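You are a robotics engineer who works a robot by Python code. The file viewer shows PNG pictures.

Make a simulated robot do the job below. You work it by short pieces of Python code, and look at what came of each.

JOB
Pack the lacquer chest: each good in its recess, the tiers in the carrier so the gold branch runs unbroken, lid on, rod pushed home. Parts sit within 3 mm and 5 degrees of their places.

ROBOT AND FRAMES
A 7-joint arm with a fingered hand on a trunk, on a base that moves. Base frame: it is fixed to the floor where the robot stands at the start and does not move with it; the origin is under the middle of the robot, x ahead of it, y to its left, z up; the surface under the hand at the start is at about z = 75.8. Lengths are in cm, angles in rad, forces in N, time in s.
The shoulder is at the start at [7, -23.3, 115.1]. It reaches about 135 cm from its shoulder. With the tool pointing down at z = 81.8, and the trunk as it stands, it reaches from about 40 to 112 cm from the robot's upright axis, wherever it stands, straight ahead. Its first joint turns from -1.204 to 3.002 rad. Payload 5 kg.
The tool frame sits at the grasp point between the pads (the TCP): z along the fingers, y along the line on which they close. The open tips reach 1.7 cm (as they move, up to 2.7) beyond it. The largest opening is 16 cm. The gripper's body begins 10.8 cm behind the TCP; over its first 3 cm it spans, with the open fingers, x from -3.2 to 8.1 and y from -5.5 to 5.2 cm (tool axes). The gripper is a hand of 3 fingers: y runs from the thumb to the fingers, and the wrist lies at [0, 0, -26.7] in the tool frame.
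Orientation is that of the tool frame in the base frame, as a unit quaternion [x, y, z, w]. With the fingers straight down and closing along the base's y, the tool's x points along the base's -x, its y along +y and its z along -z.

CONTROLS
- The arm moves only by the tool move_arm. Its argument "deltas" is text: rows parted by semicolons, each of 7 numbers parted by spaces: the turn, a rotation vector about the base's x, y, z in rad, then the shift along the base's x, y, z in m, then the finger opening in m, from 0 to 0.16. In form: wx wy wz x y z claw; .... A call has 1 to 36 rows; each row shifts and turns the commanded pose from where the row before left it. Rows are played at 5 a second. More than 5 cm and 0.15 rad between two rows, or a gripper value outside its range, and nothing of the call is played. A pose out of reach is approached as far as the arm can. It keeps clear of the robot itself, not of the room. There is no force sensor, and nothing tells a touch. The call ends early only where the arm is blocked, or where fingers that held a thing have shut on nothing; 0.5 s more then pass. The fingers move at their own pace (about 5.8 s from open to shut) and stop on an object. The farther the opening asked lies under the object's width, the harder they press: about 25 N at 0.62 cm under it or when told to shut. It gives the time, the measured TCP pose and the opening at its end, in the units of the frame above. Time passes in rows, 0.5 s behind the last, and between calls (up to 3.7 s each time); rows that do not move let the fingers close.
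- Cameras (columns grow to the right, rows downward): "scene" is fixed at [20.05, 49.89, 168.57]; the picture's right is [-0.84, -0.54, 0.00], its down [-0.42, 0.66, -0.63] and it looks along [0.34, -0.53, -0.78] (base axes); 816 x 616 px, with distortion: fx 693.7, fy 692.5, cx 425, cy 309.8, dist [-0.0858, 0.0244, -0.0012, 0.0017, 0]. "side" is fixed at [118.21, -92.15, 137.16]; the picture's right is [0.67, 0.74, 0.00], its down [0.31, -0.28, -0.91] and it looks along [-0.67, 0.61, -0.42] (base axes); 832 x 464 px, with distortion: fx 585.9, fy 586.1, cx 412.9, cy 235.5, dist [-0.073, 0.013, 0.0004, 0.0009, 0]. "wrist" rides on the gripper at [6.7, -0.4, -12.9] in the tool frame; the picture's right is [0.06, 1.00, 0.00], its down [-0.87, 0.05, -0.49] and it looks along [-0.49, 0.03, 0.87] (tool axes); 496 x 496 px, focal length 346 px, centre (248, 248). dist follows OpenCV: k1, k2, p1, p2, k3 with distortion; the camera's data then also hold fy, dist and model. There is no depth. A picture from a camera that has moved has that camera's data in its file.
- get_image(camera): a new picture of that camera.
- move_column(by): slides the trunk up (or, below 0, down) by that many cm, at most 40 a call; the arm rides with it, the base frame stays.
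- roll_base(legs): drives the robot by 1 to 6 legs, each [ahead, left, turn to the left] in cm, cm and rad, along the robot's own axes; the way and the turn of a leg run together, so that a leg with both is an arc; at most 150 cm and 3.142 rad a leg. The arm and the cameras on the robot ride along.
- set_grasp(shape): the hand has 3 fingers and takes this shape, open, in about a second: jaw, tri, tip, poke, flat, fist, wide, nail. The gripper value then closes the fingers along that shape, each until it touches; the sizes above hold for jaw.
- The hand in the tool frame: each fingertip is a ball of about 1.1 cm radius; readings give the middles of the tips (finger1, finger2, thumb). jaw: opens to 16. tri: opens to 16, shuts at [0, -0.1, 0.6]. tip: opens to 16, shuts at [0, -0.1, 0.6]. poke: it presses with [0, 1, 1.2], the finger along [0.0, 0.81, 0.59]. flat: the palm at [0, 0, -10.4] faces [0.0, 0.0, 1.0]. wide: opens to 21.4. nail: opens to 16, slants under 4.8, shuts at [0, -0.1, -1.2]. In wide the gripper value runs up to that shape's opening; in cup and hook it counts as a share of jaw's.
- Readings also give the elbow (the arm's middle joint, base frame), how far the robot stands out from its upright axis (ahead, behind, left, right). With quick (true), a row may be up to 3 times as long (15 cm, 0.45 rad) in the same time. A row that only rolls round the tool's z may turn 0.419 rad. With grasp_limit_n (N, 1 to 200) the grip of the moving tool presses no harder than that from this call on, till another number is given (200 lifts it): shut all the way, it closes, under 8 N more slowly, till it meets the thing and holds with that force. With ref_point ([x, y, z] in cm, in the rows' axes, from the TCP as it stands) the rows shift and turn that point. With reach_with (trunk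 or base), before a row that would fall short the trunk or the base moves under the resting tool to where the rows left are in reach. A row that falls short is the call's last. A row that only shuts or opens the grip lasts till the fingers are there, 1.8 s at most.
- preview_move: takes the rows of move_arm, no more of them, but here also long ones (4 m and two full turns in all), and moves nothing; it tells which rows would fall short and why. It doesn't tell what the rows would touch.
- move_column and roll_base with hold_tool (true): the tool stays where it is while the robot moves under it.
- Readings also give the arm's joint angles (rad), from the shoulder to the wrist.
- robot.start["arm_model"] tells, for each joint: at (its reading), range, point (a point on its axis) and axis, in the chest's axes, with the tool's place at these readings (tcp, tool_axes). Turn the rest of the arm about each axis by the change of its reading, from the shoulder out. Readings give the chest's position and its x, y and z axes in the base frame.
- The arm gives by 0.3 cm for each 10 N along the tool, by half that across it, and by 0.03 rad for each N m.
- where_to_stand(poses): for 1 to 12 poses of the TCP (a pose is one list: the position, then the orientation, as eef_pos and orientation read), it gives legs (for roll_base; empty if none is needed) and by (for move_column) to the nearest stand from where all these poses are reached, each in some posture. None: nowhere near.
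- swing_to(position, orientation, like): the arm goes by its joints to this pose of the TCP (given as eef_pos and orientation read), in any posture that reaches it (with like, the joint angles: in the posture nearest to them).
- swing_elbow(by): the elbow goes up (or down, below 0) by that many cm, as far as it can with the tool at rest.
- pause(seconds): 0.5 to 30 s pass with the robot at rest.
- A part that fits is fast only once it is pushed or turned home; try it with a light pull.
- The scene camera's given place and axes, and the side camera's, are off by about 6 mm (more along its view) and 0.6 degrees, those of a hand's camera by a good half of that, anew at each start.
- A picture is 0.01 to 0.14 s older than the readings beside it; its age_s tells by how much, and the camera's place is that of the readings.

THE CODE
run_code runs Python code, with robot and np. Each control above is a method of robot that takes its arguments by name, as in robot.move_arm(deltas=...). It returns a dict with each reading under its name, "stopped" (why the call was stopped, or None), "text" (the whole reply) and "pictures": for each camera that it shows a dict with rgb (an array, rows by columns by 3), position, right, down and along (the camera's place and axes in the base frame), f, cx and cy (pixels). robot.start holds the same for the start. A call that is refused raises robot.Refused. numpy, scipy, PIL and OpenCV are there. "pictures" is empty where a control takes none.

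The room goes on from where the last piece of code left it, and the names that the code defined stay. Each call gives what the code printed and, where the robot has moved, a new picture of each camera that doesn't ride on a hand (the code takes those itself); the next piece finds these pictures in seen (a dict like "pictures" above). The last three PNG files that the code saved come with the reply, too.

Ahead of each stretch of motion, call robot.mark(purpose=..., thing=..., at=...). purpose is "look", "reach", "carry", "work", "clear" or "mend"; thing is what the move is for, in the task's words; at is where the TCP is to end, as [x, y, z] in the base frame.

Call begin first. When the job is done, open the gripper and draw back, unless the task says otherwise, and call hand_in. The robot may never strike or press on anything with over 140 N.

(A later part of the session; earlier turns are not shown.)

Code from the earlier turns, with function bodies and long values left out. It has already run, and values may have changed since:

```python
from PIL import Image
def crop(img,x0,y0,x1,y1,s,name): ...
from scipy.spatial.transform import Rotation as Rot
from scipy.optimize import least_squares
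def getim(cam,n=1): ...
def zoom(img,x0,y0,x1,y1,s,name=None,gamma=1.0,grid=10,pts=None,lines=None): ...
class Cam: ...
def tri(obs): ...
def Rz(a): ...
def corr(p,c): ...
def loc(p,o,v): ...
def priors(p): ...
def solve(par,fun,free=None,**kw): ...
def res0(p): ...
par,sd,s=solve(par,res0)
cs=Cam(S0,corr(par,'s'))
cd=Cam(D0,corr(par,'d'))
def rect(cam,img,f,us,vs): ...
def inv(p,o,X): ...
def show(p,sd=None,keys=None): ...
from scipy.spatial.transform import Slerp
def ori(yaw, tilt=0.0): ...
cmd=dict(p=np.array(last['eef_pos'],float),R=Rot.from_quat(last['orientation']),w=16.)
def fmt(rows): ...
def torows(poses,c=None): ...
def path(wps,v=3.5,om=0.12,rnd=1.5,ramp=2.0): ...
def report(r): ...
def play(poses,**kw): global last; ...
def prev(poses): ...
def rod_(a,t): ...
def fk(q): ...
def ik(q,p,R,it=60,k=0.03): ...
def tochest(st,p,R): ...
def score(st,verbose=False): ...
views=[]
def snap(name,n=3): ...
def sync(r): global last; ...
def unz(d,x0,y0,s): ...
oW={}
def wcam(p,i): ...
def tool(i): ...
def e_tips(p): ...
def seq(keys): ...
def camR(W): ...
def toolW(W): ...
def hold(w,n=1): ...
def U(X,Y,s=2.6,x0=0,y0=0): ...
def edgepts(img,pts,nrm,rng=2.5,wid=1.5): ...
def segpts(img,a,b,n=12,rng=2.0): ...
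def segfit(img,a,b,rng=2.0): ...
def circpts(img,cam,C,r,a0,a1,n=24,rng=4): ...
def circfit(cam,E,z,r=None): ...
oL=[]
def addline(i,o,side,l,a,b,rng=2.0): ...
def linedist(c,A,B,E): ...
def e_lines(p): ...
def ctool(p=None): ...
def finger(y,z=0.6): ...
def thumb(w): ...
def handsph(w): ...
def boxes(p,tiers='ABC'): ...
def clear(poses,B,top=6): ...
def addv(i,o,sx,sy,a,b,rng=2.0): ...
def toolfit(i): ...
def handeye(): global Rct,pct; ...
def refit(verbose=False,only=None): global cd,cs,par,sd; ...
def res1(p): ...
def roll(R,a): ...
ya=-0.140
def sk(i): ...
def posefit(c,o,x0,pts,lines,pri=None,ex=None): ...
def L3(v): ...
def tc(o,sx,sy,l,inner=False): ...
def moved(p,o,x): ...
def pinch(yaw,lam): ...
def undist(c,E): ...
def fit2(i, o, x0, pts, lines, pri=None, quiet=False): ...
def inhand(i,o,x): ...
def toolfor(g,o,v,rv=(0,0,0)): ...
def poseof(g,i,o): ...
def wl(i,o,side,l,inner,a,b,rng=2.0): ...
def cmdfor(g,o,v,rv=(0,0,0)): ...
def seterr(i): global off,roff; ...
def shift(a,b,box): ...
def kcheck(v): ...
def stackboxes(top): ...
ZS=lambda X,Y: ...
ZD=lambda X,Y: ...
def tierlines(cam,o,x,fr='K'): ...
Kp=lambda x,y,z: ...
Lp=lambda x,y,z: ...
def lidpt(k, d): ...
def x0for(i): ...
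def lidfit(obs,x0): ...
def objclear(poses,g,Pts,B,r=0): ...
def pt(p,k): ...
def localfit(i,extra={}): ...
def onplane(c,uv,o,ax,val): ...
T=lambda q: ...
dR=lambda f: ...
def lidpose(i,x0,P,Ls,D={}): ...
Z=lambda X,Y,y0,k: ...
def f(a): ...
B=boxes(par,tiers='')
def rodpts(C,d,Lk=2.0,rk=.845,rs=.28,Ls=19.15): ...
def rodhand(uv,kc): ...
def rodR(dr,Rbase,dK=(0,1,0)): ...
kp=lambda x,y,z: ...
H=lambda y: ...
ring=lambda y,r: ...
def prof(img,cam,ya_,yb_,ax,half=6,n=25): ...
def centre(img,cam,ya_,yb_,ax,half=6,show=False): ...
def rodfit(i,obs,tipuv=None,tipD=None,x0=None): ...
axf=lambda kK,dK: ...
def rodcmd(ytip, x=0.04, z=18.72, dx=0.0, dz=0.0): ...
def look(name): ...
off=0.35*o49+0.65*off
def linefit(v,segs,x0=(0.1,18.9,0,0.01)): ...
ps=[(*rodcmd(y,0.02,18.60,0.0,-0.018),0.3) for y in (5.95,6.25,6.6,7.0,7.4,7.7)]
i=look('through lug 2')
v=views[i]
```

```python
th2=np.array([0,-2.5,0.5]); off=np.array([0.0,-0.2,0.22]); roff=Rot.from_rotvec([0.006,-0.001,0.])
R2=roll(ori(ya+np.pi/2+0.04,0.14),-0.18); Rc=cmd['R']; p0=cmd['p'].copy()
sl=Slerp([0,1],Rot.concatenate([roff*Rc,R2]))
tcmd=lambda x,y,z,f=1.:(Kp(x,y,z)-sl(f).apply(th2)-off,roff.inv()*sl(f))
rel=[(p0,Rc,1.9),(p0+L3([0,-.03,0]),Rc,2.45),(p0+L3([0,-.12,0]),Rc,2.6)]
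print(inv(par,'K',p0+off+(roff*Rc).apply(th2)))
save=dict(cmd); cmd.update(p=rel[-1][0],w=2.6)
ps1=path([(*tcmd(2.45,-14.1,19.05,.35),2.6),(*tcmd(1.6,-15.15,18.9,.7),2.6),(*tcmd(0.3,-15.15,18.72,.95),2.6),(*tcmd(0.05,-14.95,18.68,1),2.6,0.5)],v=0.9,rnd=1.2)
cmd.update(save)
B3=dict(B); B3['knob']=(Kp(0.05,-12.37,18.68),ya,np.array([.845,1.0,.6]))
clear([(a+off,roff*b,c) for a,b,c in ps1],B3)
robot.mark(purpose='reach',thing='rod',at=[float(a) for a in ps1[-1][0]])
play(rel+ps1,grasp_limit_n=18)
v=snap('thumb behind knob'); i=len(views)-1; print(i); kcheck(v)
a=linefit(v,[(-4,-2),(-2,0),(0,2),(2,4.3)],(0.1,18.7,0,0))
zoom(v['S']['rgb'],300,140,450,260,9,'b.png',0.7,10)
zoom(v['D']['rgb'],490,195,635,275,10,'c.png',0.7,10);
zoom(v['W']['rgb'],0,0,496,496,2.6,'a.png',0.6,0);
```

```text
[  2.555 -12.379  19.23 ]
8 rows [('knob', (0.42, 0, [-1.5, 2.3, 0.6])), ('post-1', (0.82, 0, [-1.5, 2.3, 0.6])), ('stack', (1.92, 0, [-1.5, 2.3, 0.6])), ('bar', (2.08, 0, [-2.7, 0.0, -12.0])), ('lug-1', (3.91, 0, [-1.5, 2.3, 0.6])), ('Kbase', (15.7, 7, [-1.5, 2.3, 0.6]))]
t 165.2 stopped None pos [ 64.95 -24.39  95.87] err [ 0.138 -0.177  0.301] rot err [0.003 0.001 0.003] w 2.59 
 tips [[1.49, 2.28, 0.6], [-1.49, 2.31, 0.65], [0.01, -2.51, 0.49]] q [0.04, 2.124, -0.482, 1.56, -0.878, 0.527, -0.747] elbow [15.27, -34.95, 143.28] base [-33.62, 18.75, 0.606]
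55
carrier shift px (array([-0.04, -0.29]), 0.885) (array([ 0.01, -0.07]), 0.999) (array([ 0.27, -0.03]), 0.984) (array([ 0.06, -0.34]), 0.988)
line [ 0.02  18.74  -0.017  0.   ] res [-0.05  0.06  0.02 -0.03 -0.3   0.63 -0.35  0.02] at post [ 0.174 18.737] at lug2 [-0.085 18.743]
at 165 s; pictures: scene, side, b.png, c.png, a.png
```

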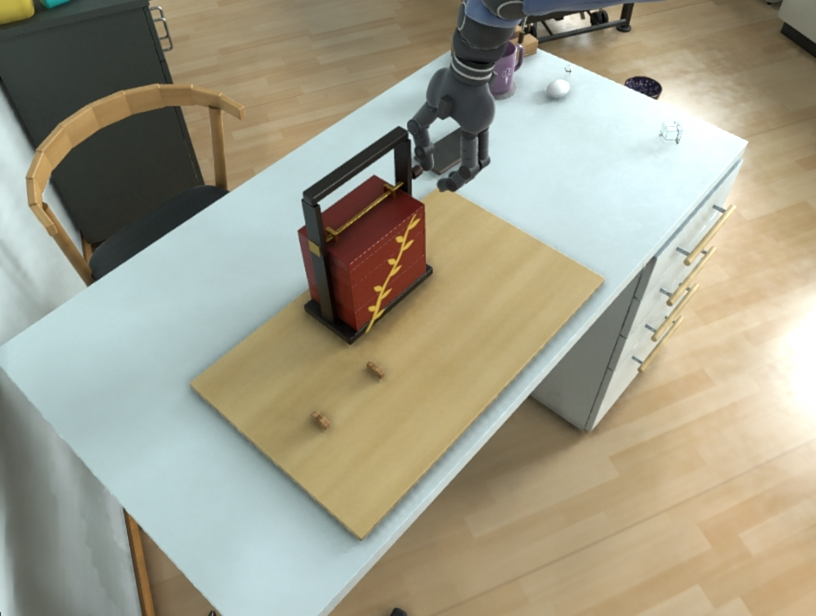

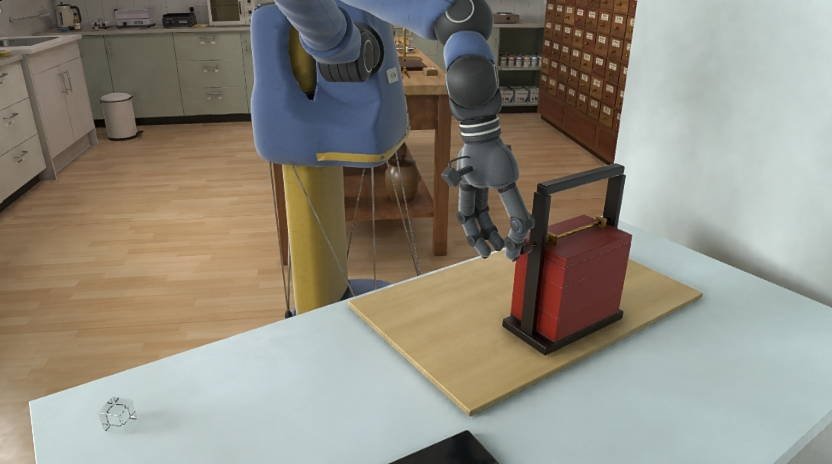

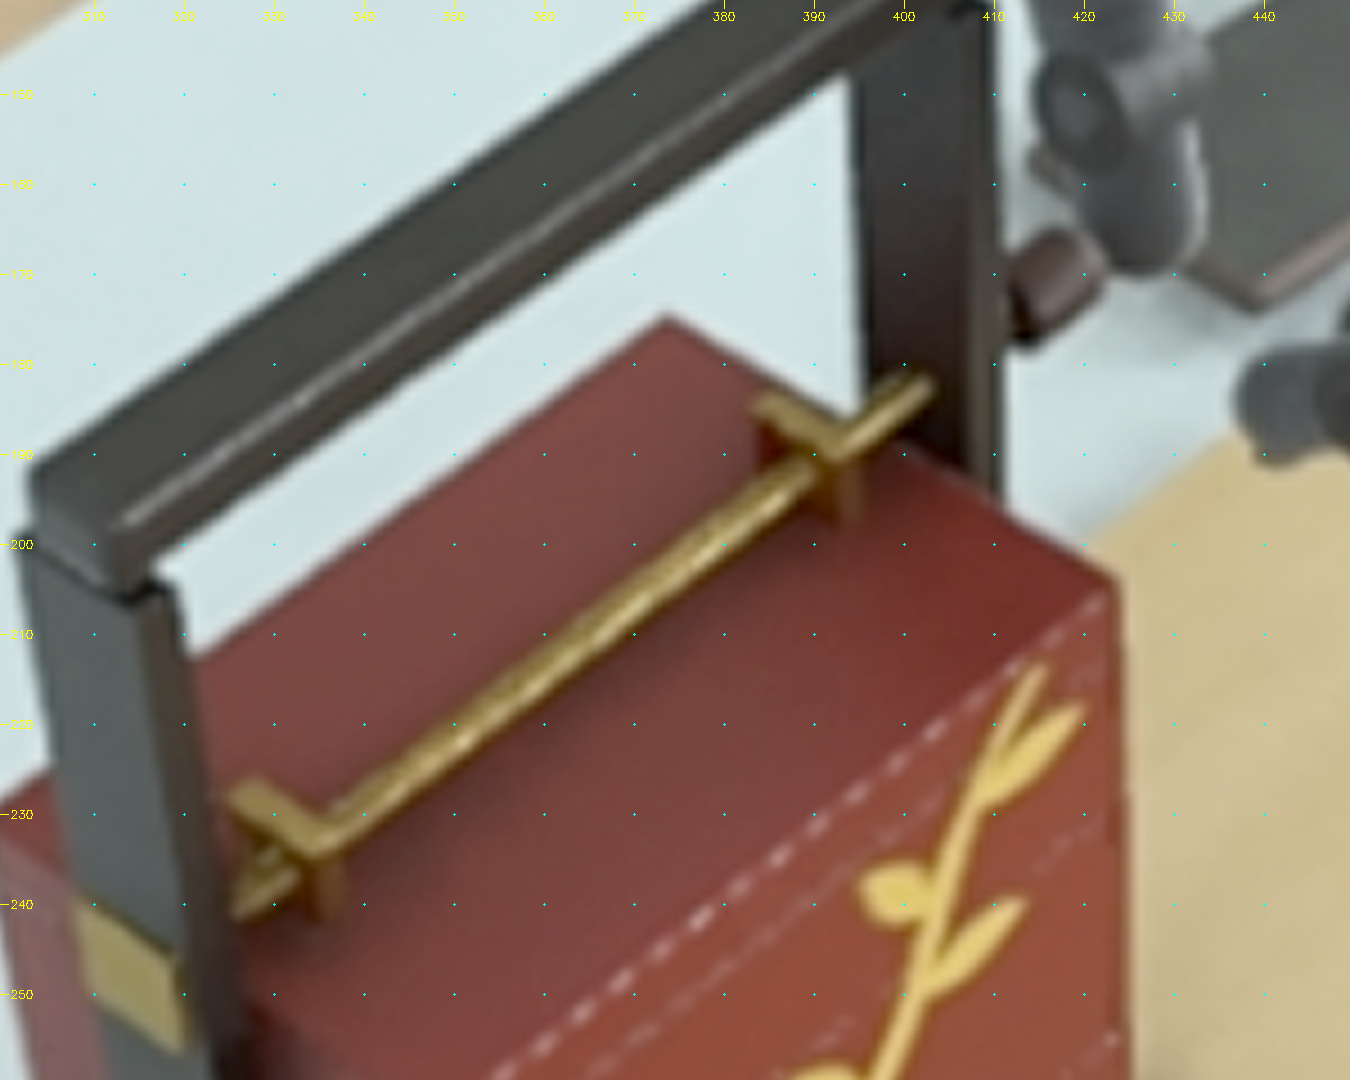

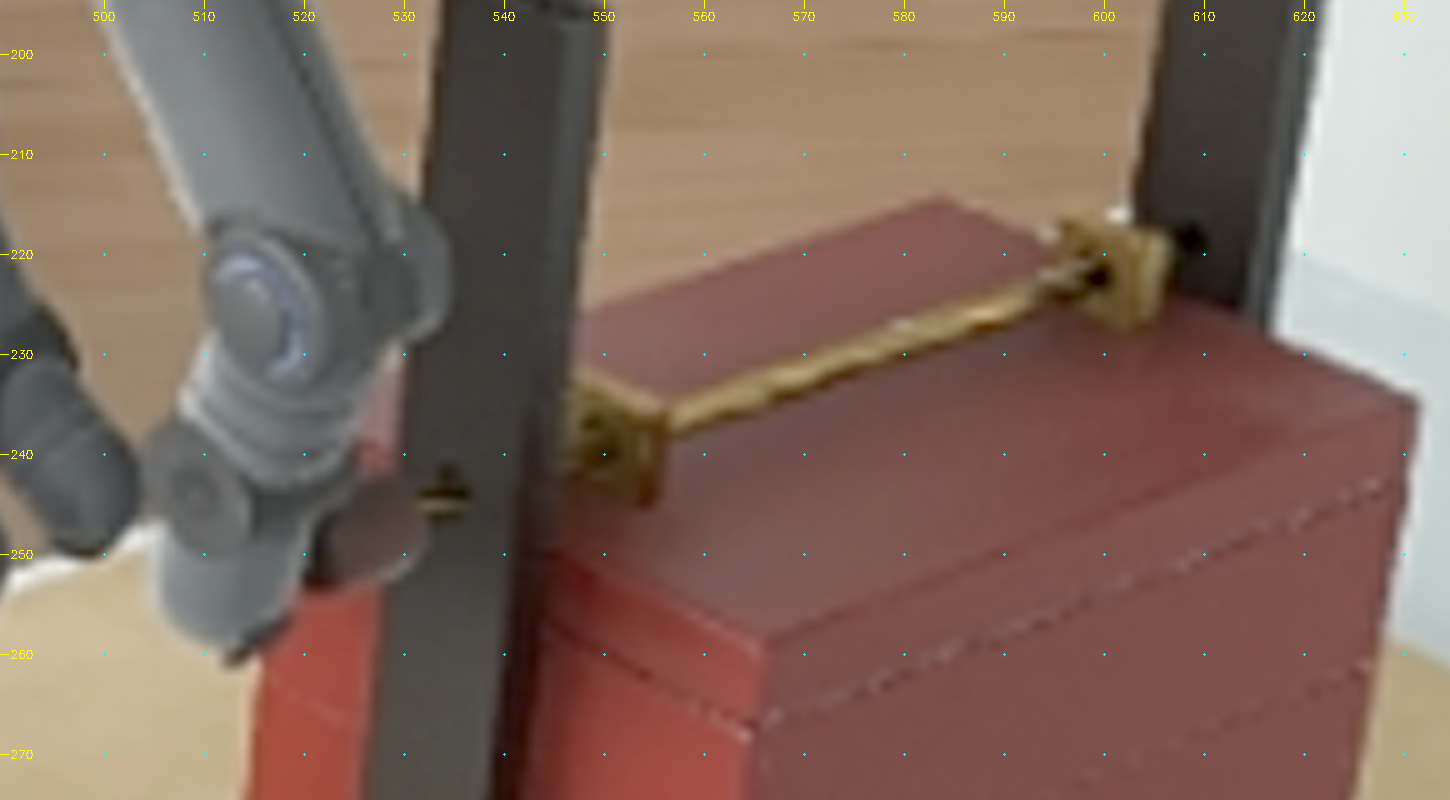

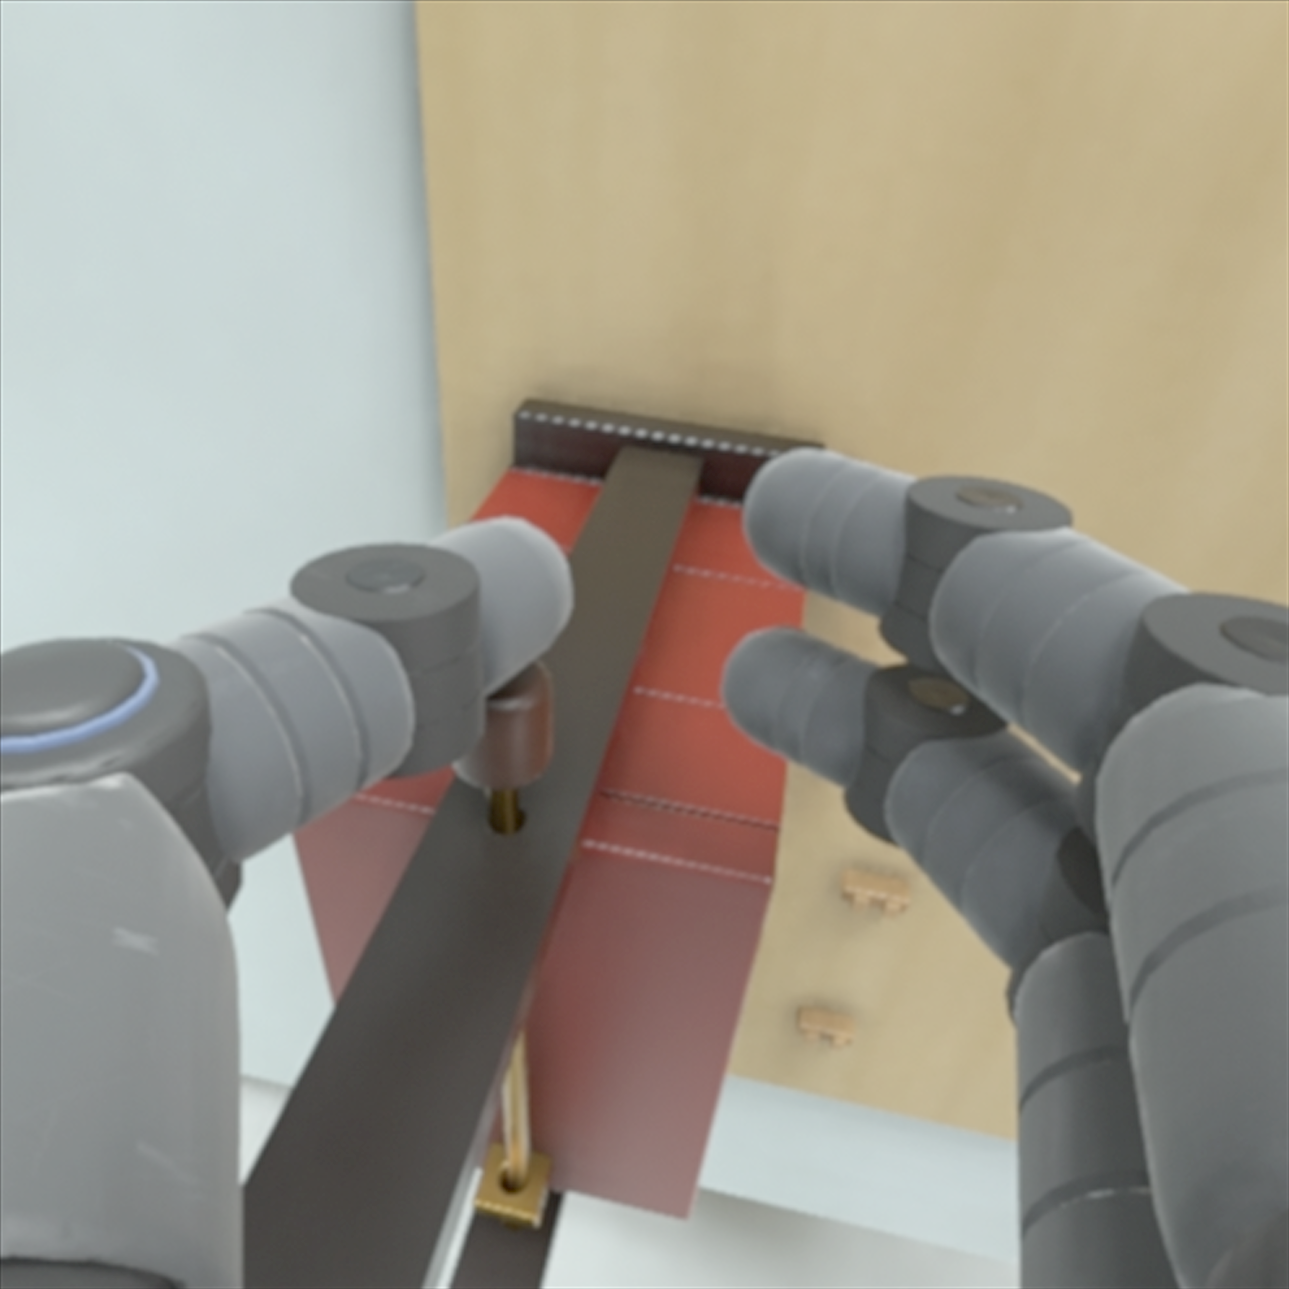

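```python
i=55
oW[i]=unz({('K',1,-1,'b'):(526,398)},0,0,2.6)
addline(i,'M','+x','t',(416,10),(440,380)); addv(i,'Po',1,-1,(430,822),(338,995)); addv(i,'Po',1,-1,(330,1012),(248,1175)); addline(i,'K','-y','b',(540,400),(800,440))
localfit(i); P,R=toolfit(i); t0=inv(par,'K',P+R.apply(th2)); print('thumb',t0)
p0=cmd['p'].copy(); Rc=cmd['R']; D_=-13.3-t0[1]
robot.mark(purpose='work',thing='rod',at=[float(a) for a in p0+L3([0,D_+.4,0])])
play([(p0+L3([0,D_*f,0]),Rc,2.6) for f in (.16,.34,.54,.72,.87,1.0)])
v=snap('rod nearly home'); i=len(views)-1; print(i); kcheck(v)
a=linefit(v,[(-4,-2),(-2,0),(0,2),(2,4.3)],(0.1,18.7,0,0))
zoom(v['S']['rgb'],300,140,450,260,9,'b.png',0.7,10)
zoom(v['D']['rgb'],490,195,635,275,10,'c.png',0.7,10);
zoom(v['W']['rgb'],0,0,496,496,2.6,'a.png',0.6,0);
```

```text
{'v55_0': -0.0555, 'v55_1': 0.0511, 'v55_2': 0.0923, 'v55_3': -0.0014, 'v55_4': 0.0005, 'v55_5': 0.0012} [-0.9 -0.3  0.5  1.1  0.2  0.2 -0.4 -0.4  0.9  0.5 -0.5  0.7  0.7 -1.1  0.4  1. ]
thumb [  0.029 -14.934  18.646]
t 166.6 stopped None pos [ 65.23 -22.77  95.76] err [ 0.19  -0.175  0.191] rot err [ 0.002  0.    -0.   ] w 2.59 
 tips [[1.49, 2.28, 0.6], [-1.49, 2.31, 0.65], [0.01, -2.51, 0.49]] q [0.016, 2.122, -0.445, 1.571, -0.881, 0.517, -0.724] elbow [15.82, -34.41, 143.23] base [-33.62, 18.75, 0.606]
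56
carrier shift px (array([-0.06, -0.3 ]), 0.885) (array([ 0.01, -0.07]), 0.999) (array([ 0.27, -0.04]), 0.984) (array([ 0.08, -0.36]), 0.988)
line [ 0.027 18.74  -0.016  0.003] res [-0.04  0.06 -0.   -0.01 -0.29  0.61 -0.34  0.02] at post [ 0.176 18.714] at lug2 [-0.074 18.758]
at 167 s; pictures: scene, side, b.png, c.png, a.png
```

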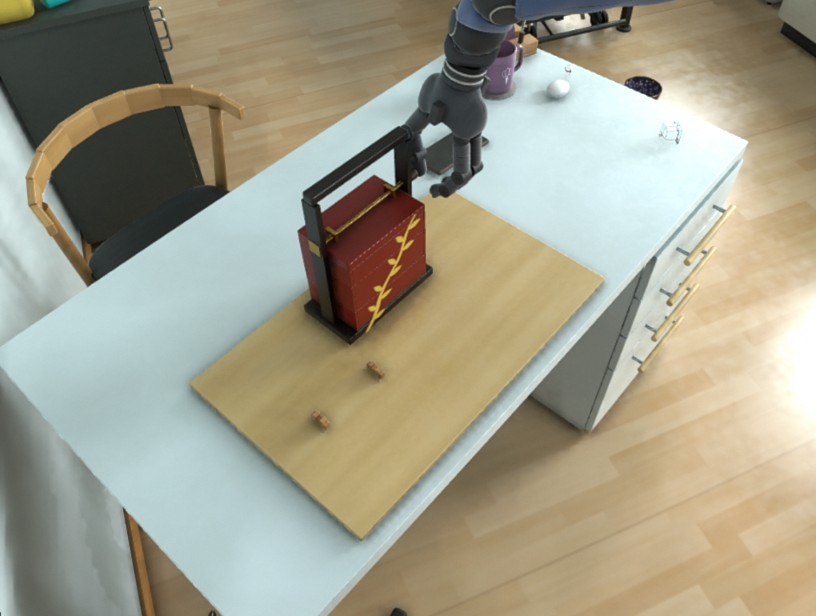

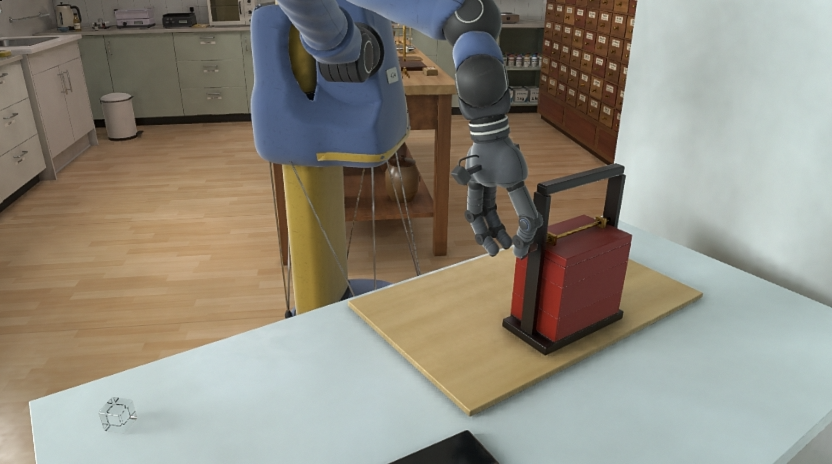

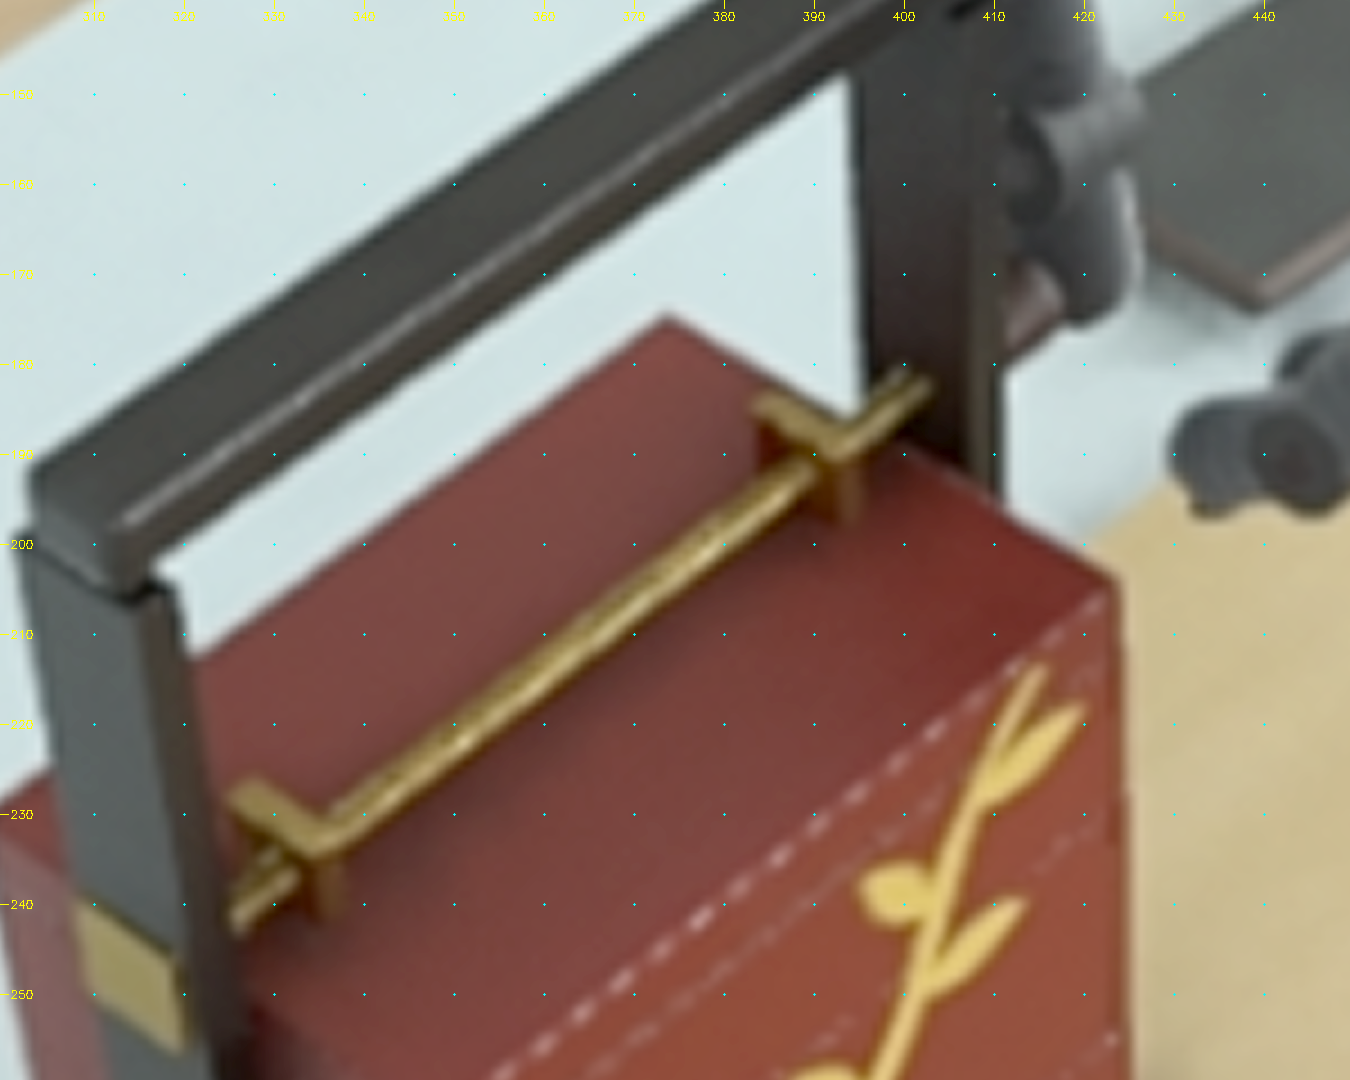

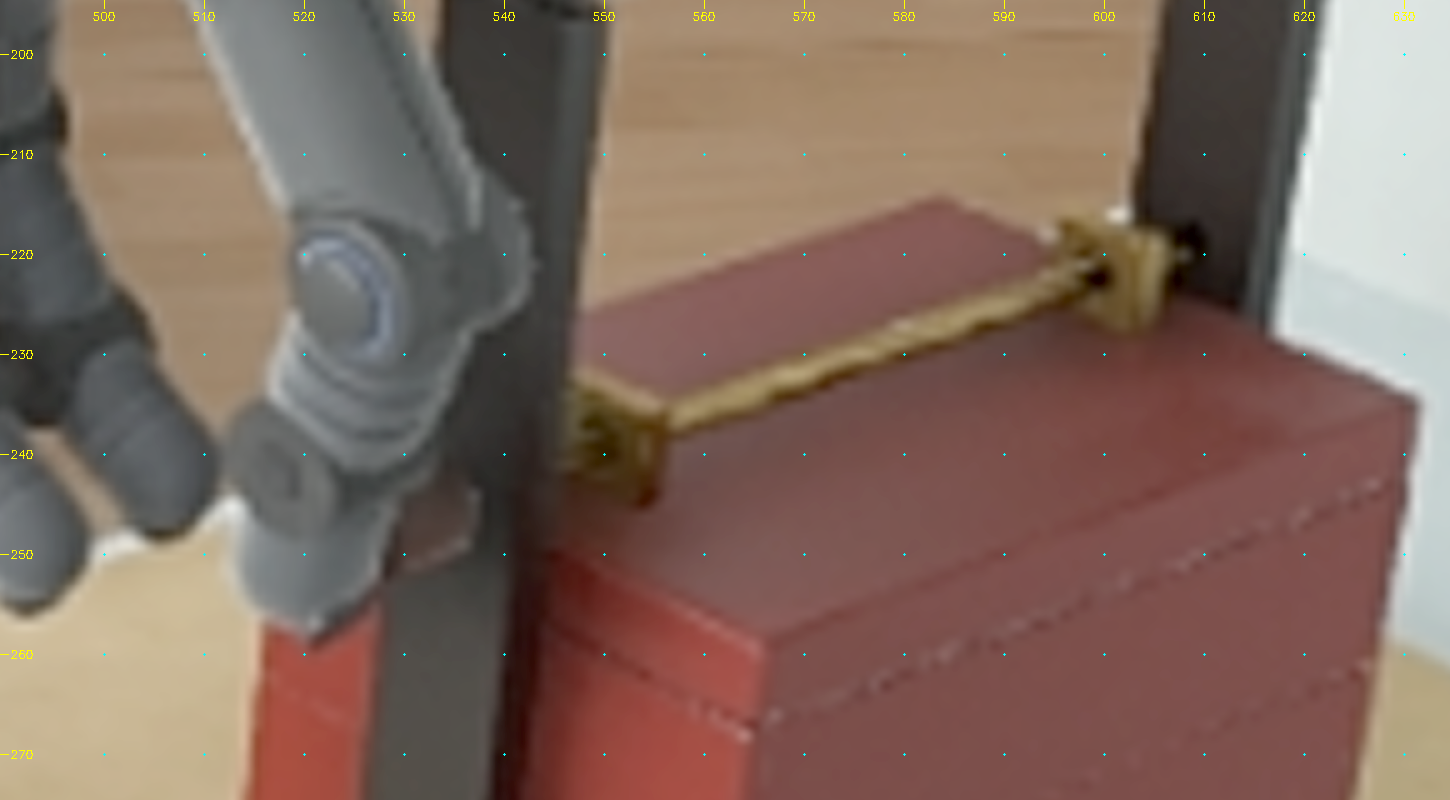

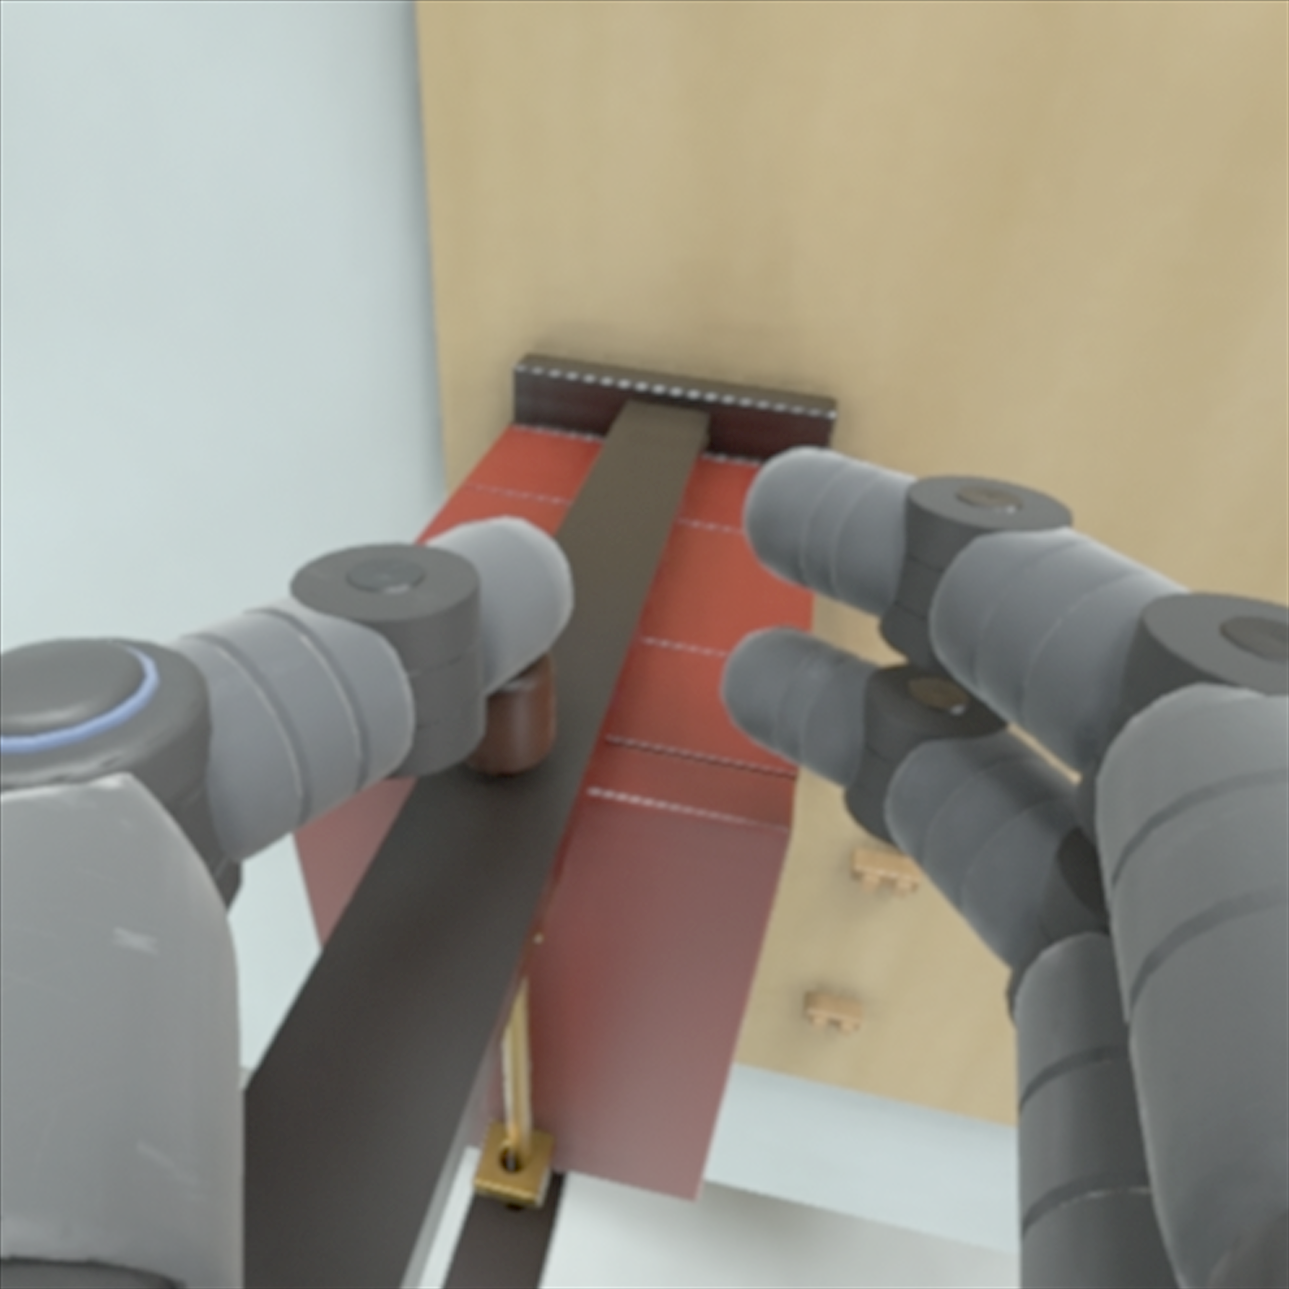

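```python
p0=cmd['p'].copy(); Rc=cmd['R']
play([(p0+L3([0,d,0]),Rc,2.6) for d in (.16,.3,.41,.48)])
v=snap('rod home'); i=len(views)-1; print(i); kcheck(v)
a=linefit(v,[(-4,-2),(-2,0),(0,2),(2,4.3)],(0.1,18.7,0,0))
zoom(v['S']['rgb'],300,140,450,260,9,'b.png',0.7,10)
zoom(v['D']['rgb'],490,195,635,275,10,'c.png',0.7,10);
Image.fromarray(np.hstack([zoom(views[j]['W']['rgb'],160,235,250,325,8,None,0.55,10) for j in (56,57)])).save('a.png')
```

```text
t 167.6 stopped None pos [ 65.2  -22.28  95.72] err [ 0.093 -0.16   0.151] rot err [ 0.002  0.    -0.   ] w 2.55 
 tips [[1.49, 2.28, 0.6], [-1.49, 2.31, 0.65], [0.01, -2.51, 0.49]] q [0.01, 2.122, -0.438, 1.574, -0.883, 0.513, -0.719] elbow [15.81, -34.28, 143.44] base [-33.62, 18.75, 0.605]
57
carrier shift px (array([-0.04, -0.3 ]), 0.885) (array([ 0.01, -0.07]), 0.999) (array([ 0.29, -0.04]), 0.984) (array([ 0.08, -0.37]), 0.988)
line [ 0.048 18.758 -0.014  0.005] res [ 0.    0.03 -0.05  0.03 -0.38  0.67 -0.19 -0.1 ] at post [ 0.176 18.71 ] at lug2 [-0.038 18.79 ]
at 168 s; pictures: scene, side, b.png, c.png, a.png
```

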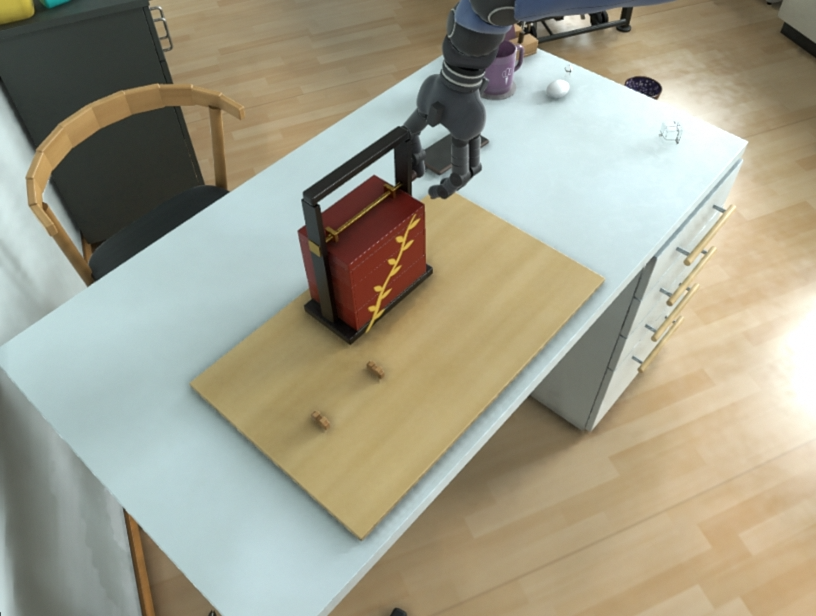

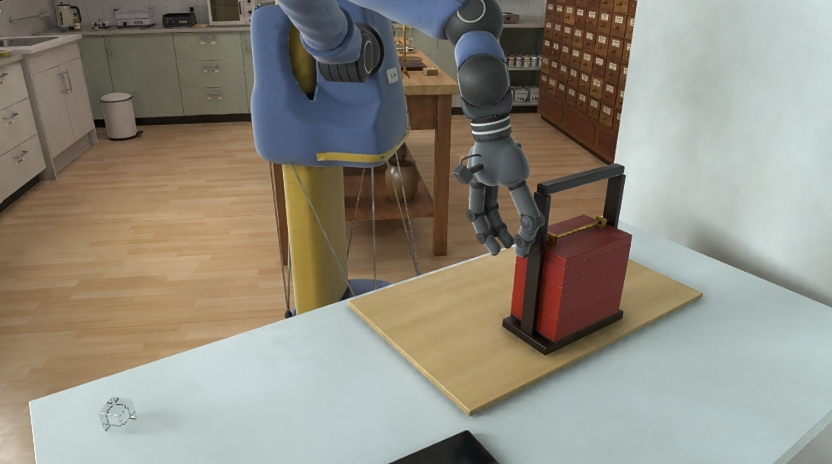

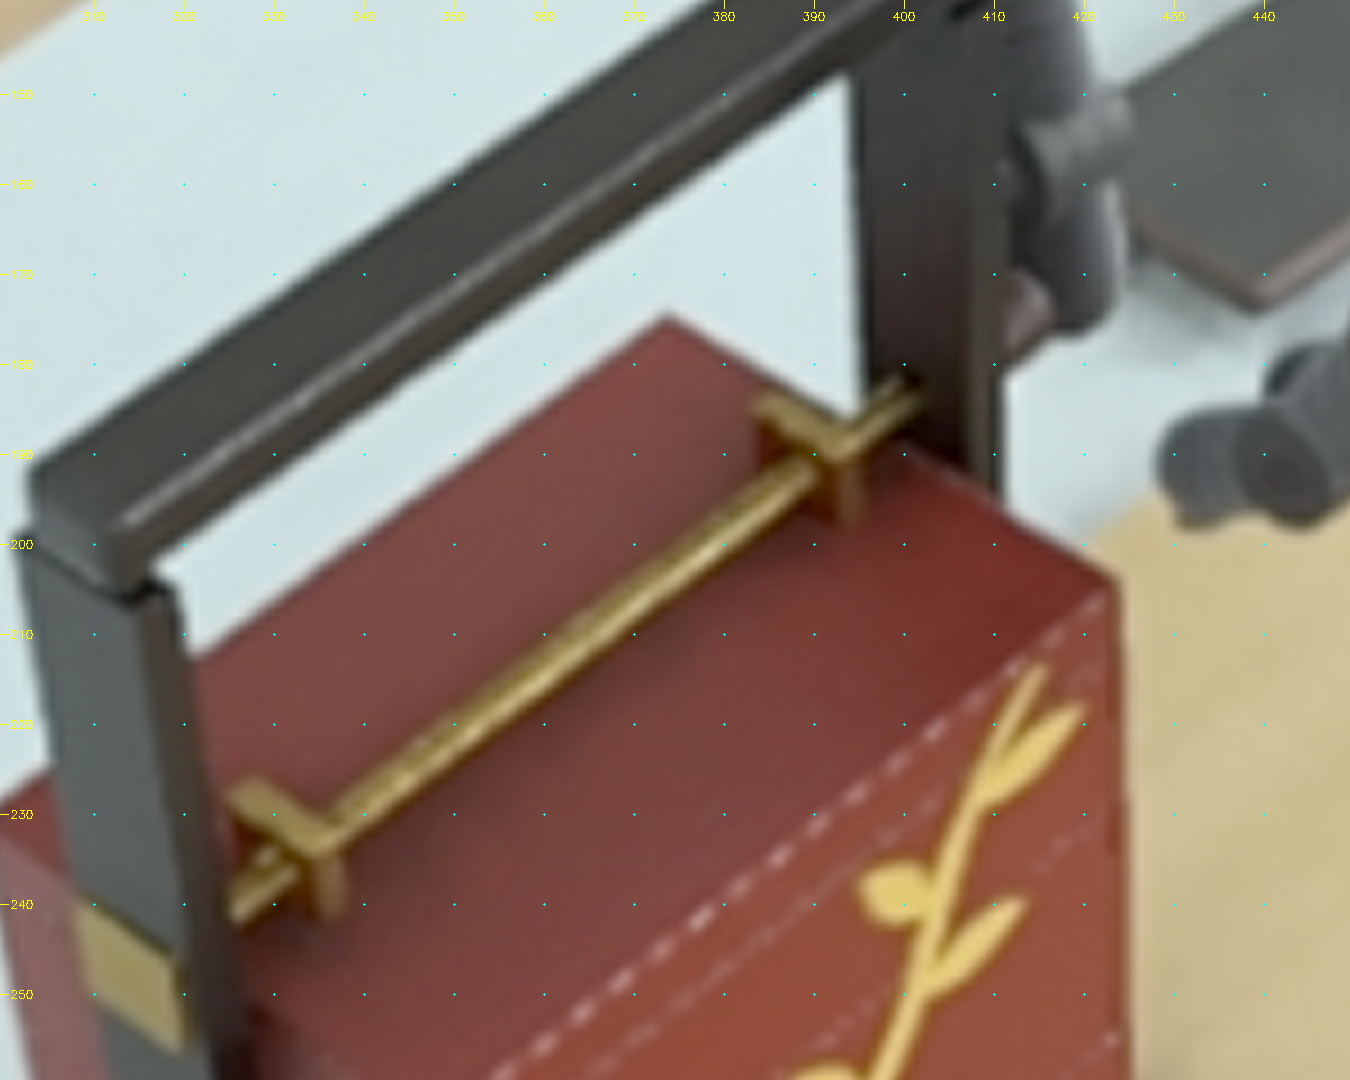

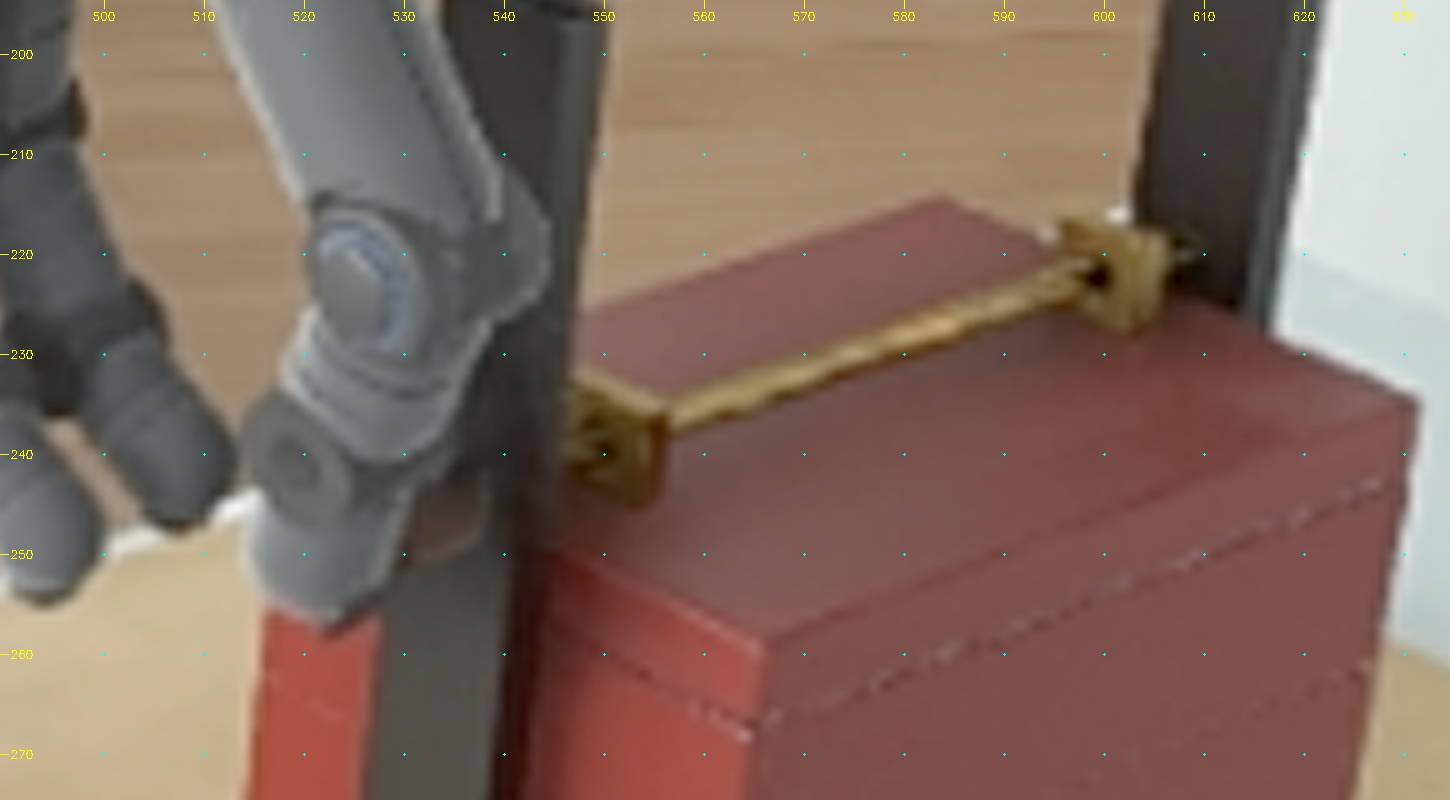

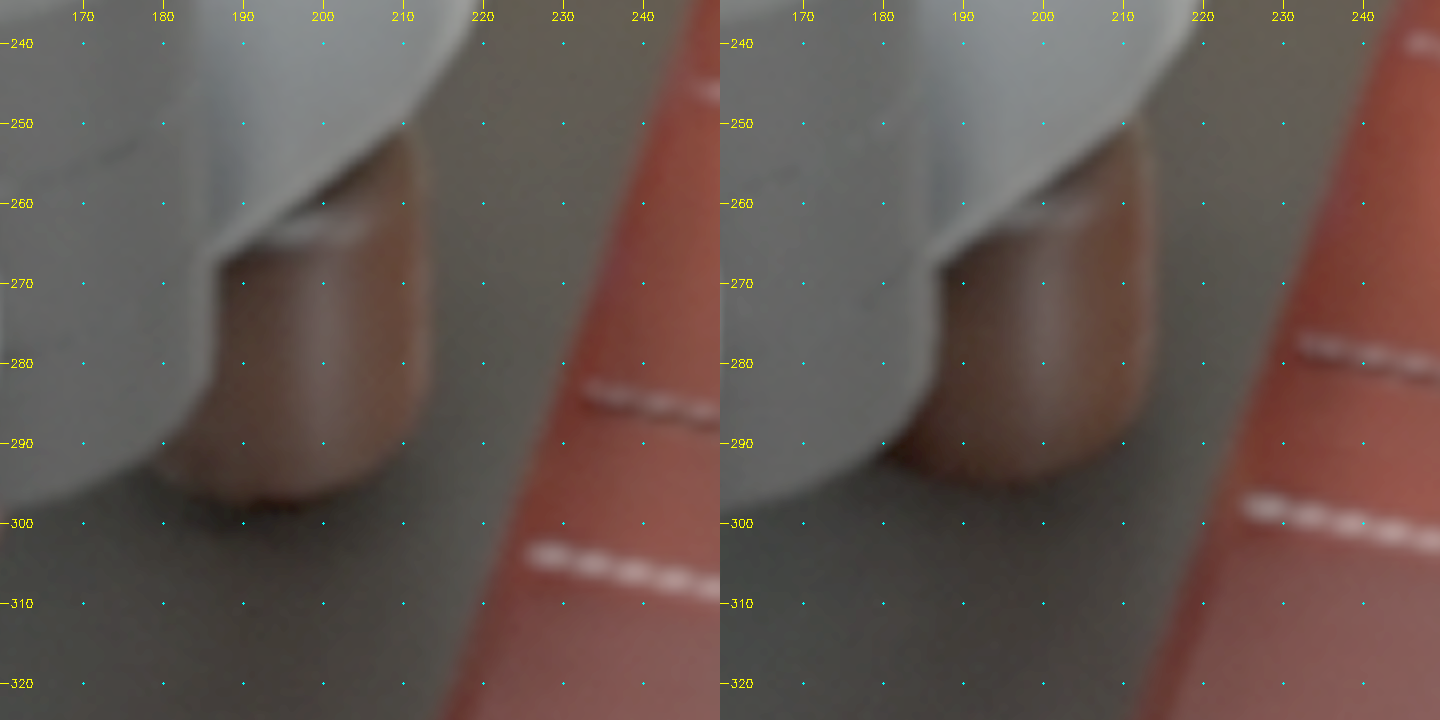

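```python
def autolines(i,spec):
    for k,k0 in zip(sk(i),sk(55)): par.setdefault(k,par[k0])
    for it in range(2):
        oL[:]=[o for o in oL if o[0]!=i]; c=wcam(par,i)
        for a,b,t0,t1 in spec:
            A,B_=pt(par,a),pt(par,b); oL.append((i,a,b,segfit(views[i]['W']['rgb'],c.proj(A+t0*(B_-A)),c.proj(A+t1*(B_-A)),3.0 if it==0 else 2.0)))
        localfit(i)
spec=[(('K',1,-1,'b'),('K',-1,-1,'b'),.05,.85),(('Po',1,-1,'b'),('Po',1,-1,'t'),.72,.88),(('M',1,-1,'t'),('M',1,1,'t'),.12,.3)]
ims=[]
for j in (55,56,57):
    oW.pop(j,None); autolines(j,spec); c=wcam(par,j)
    img=views[j]['W']['rgb']
    for name,u in {55:[('front',U(505,790)),('hl',U(508,705)),('holetop',U(506,836)),('lidedge',U(680,862))],56:[('front',(194,297)),('hl',(197,263.3)),('lidedge',(240,306.4))],57:[('front',(194.5,295.8)),('hl',(198.5,261.3)),('lidedge',(240,300.7))]}[j]:
        z={'front':18.65+.79,'hl':18.65+.8,'holetop':18.72+.38,'lidedge':17.72}[name]
        print(j,name,np.round(onplane(c,u,'K',2,z),2))
    P,R=toolfit(j); print('thumb',inv(par,'K',P+R.apply(th2)))
    kp_=[c.proj(Kp(0.13+.8*np.cos(t),y,18.65+.8*np.sin(t))) for y in(-9.734-.06,-11.734+.06) for t in np.arange(0,6.28,.4)]
    ims.append(zoom(img,165,240,235,330,7,None,0.55,10,pts=kp_))
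Image.fromarray(np.hstack(ims)).save('a.png')
Image.fromarray(np.hstack([zoom(views[j]['D']['rgb'],512,228,548,262,14,None,0.55,5,pts=[cd.proj(Kp(0.1+.8*np.cos(t),y,18.68+.8*np.sin(t))) for y in(-9.8,) for t in np.arange(0,6.28,.5)]) for j in(55,56,57)])).save('b.png')
Image.fromarray(np.hstack([zoom(views[j]['D']['rgb'],590,205,626,239,14,None,0.5,5) for j in(55,56,57)])).save('c.png')
```

```text
{'v55_0': -0.054, 'v55_1': 0.0534, 'v55_2': 0.0923, 'v55_3': -0.0015, 'v55_4': 0.0006, 'v55_5': 0.0011} [-0.8 -0.4  0.1 -0.7  0.3  0.9 -0.5  0.8  0.7 -1.2  0.5  0.9]
{'v55_0': -0.0534, 'v55_1': 0.053, 'v55_2': 0.0919, 'v55_3': -0.0014, 'v55_4': 0.0006, 'v55_5': 0.0011} [-0.8 -0.4  0.1 -0.7  0.3  0.9 -0.5  0.8  0.7 -1.2  0.5  0.9]
55 front [ -0.24 -11.33  19.44]
55 hl [ -0.33 -13.35  19.45]
55 holetop [-0.12 -9.7  19.1 ]
55 lidedge [-3.41 -8.32 17.72]
thumb [  0.025 -14.932  18.647]
{'v56_0': -0.0087, 'v56_1': -0.0103, 'v56_2': 0.0771, 'v56_3': -0.0006, 'v56_4': 0.001, 'v56_5': 0.0009} [-0.5 -0.1 -0.1 -0.5  0.2  1.3  0.2 -0.1  0.5 -0.5  0.8  0.8]
{'v56_0': -0.0088, 'v56_1': -0.0109, 'v56_2': 0.0776, 'v56_3': -0.0006, 'v56_4': 0.001, 'v56_5': 0.001} [-0.5 -0.1  0.  -0.5  0.2  1.2  0.2 -0.2  0.5 -0.5  0.8  0.9]
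56 front [ -0.19 -10.13  19.44]
56 hl [ -0.36 -12.14  19.45]
56 lidedge [-2.05 -8.27 17.72]
thumb [  0.111 -13.225  18.571]
{'v57_0': -0.0746, 'v57_1': -0.067, 'v57_2': 0.0778, 'v57_3': -0.0008, 'v57_4': 0.001, 'v57_5': 0.0022} [-0.6 -0.3 -0.1 -0.9  0.6  1.2 -0.8 -1.   0.5 -0.6  0.8  1.8]
{'v57_0': -0.0759, 'v57_1': -0.0681, 'v57_2': 0.0781, 'v57_3': -0.0008, 'v57_4': 0.001, 'v57_5': 0.0022} [-0.6 -0.3 -0.1 -0.9  0.6  1.3 -0.8 -1.   0.5 -0.7  0.8  1.8]
57 front [-0.25 -9.78 19.44]
57 hl [ -0.46 -11.83  19.45]
57 lidedge [-2.06 -8.25 17.72]
thumb [  0.074 -12.791  18.571]
at 168 s; pictures: a.png, b.png, c.png
```

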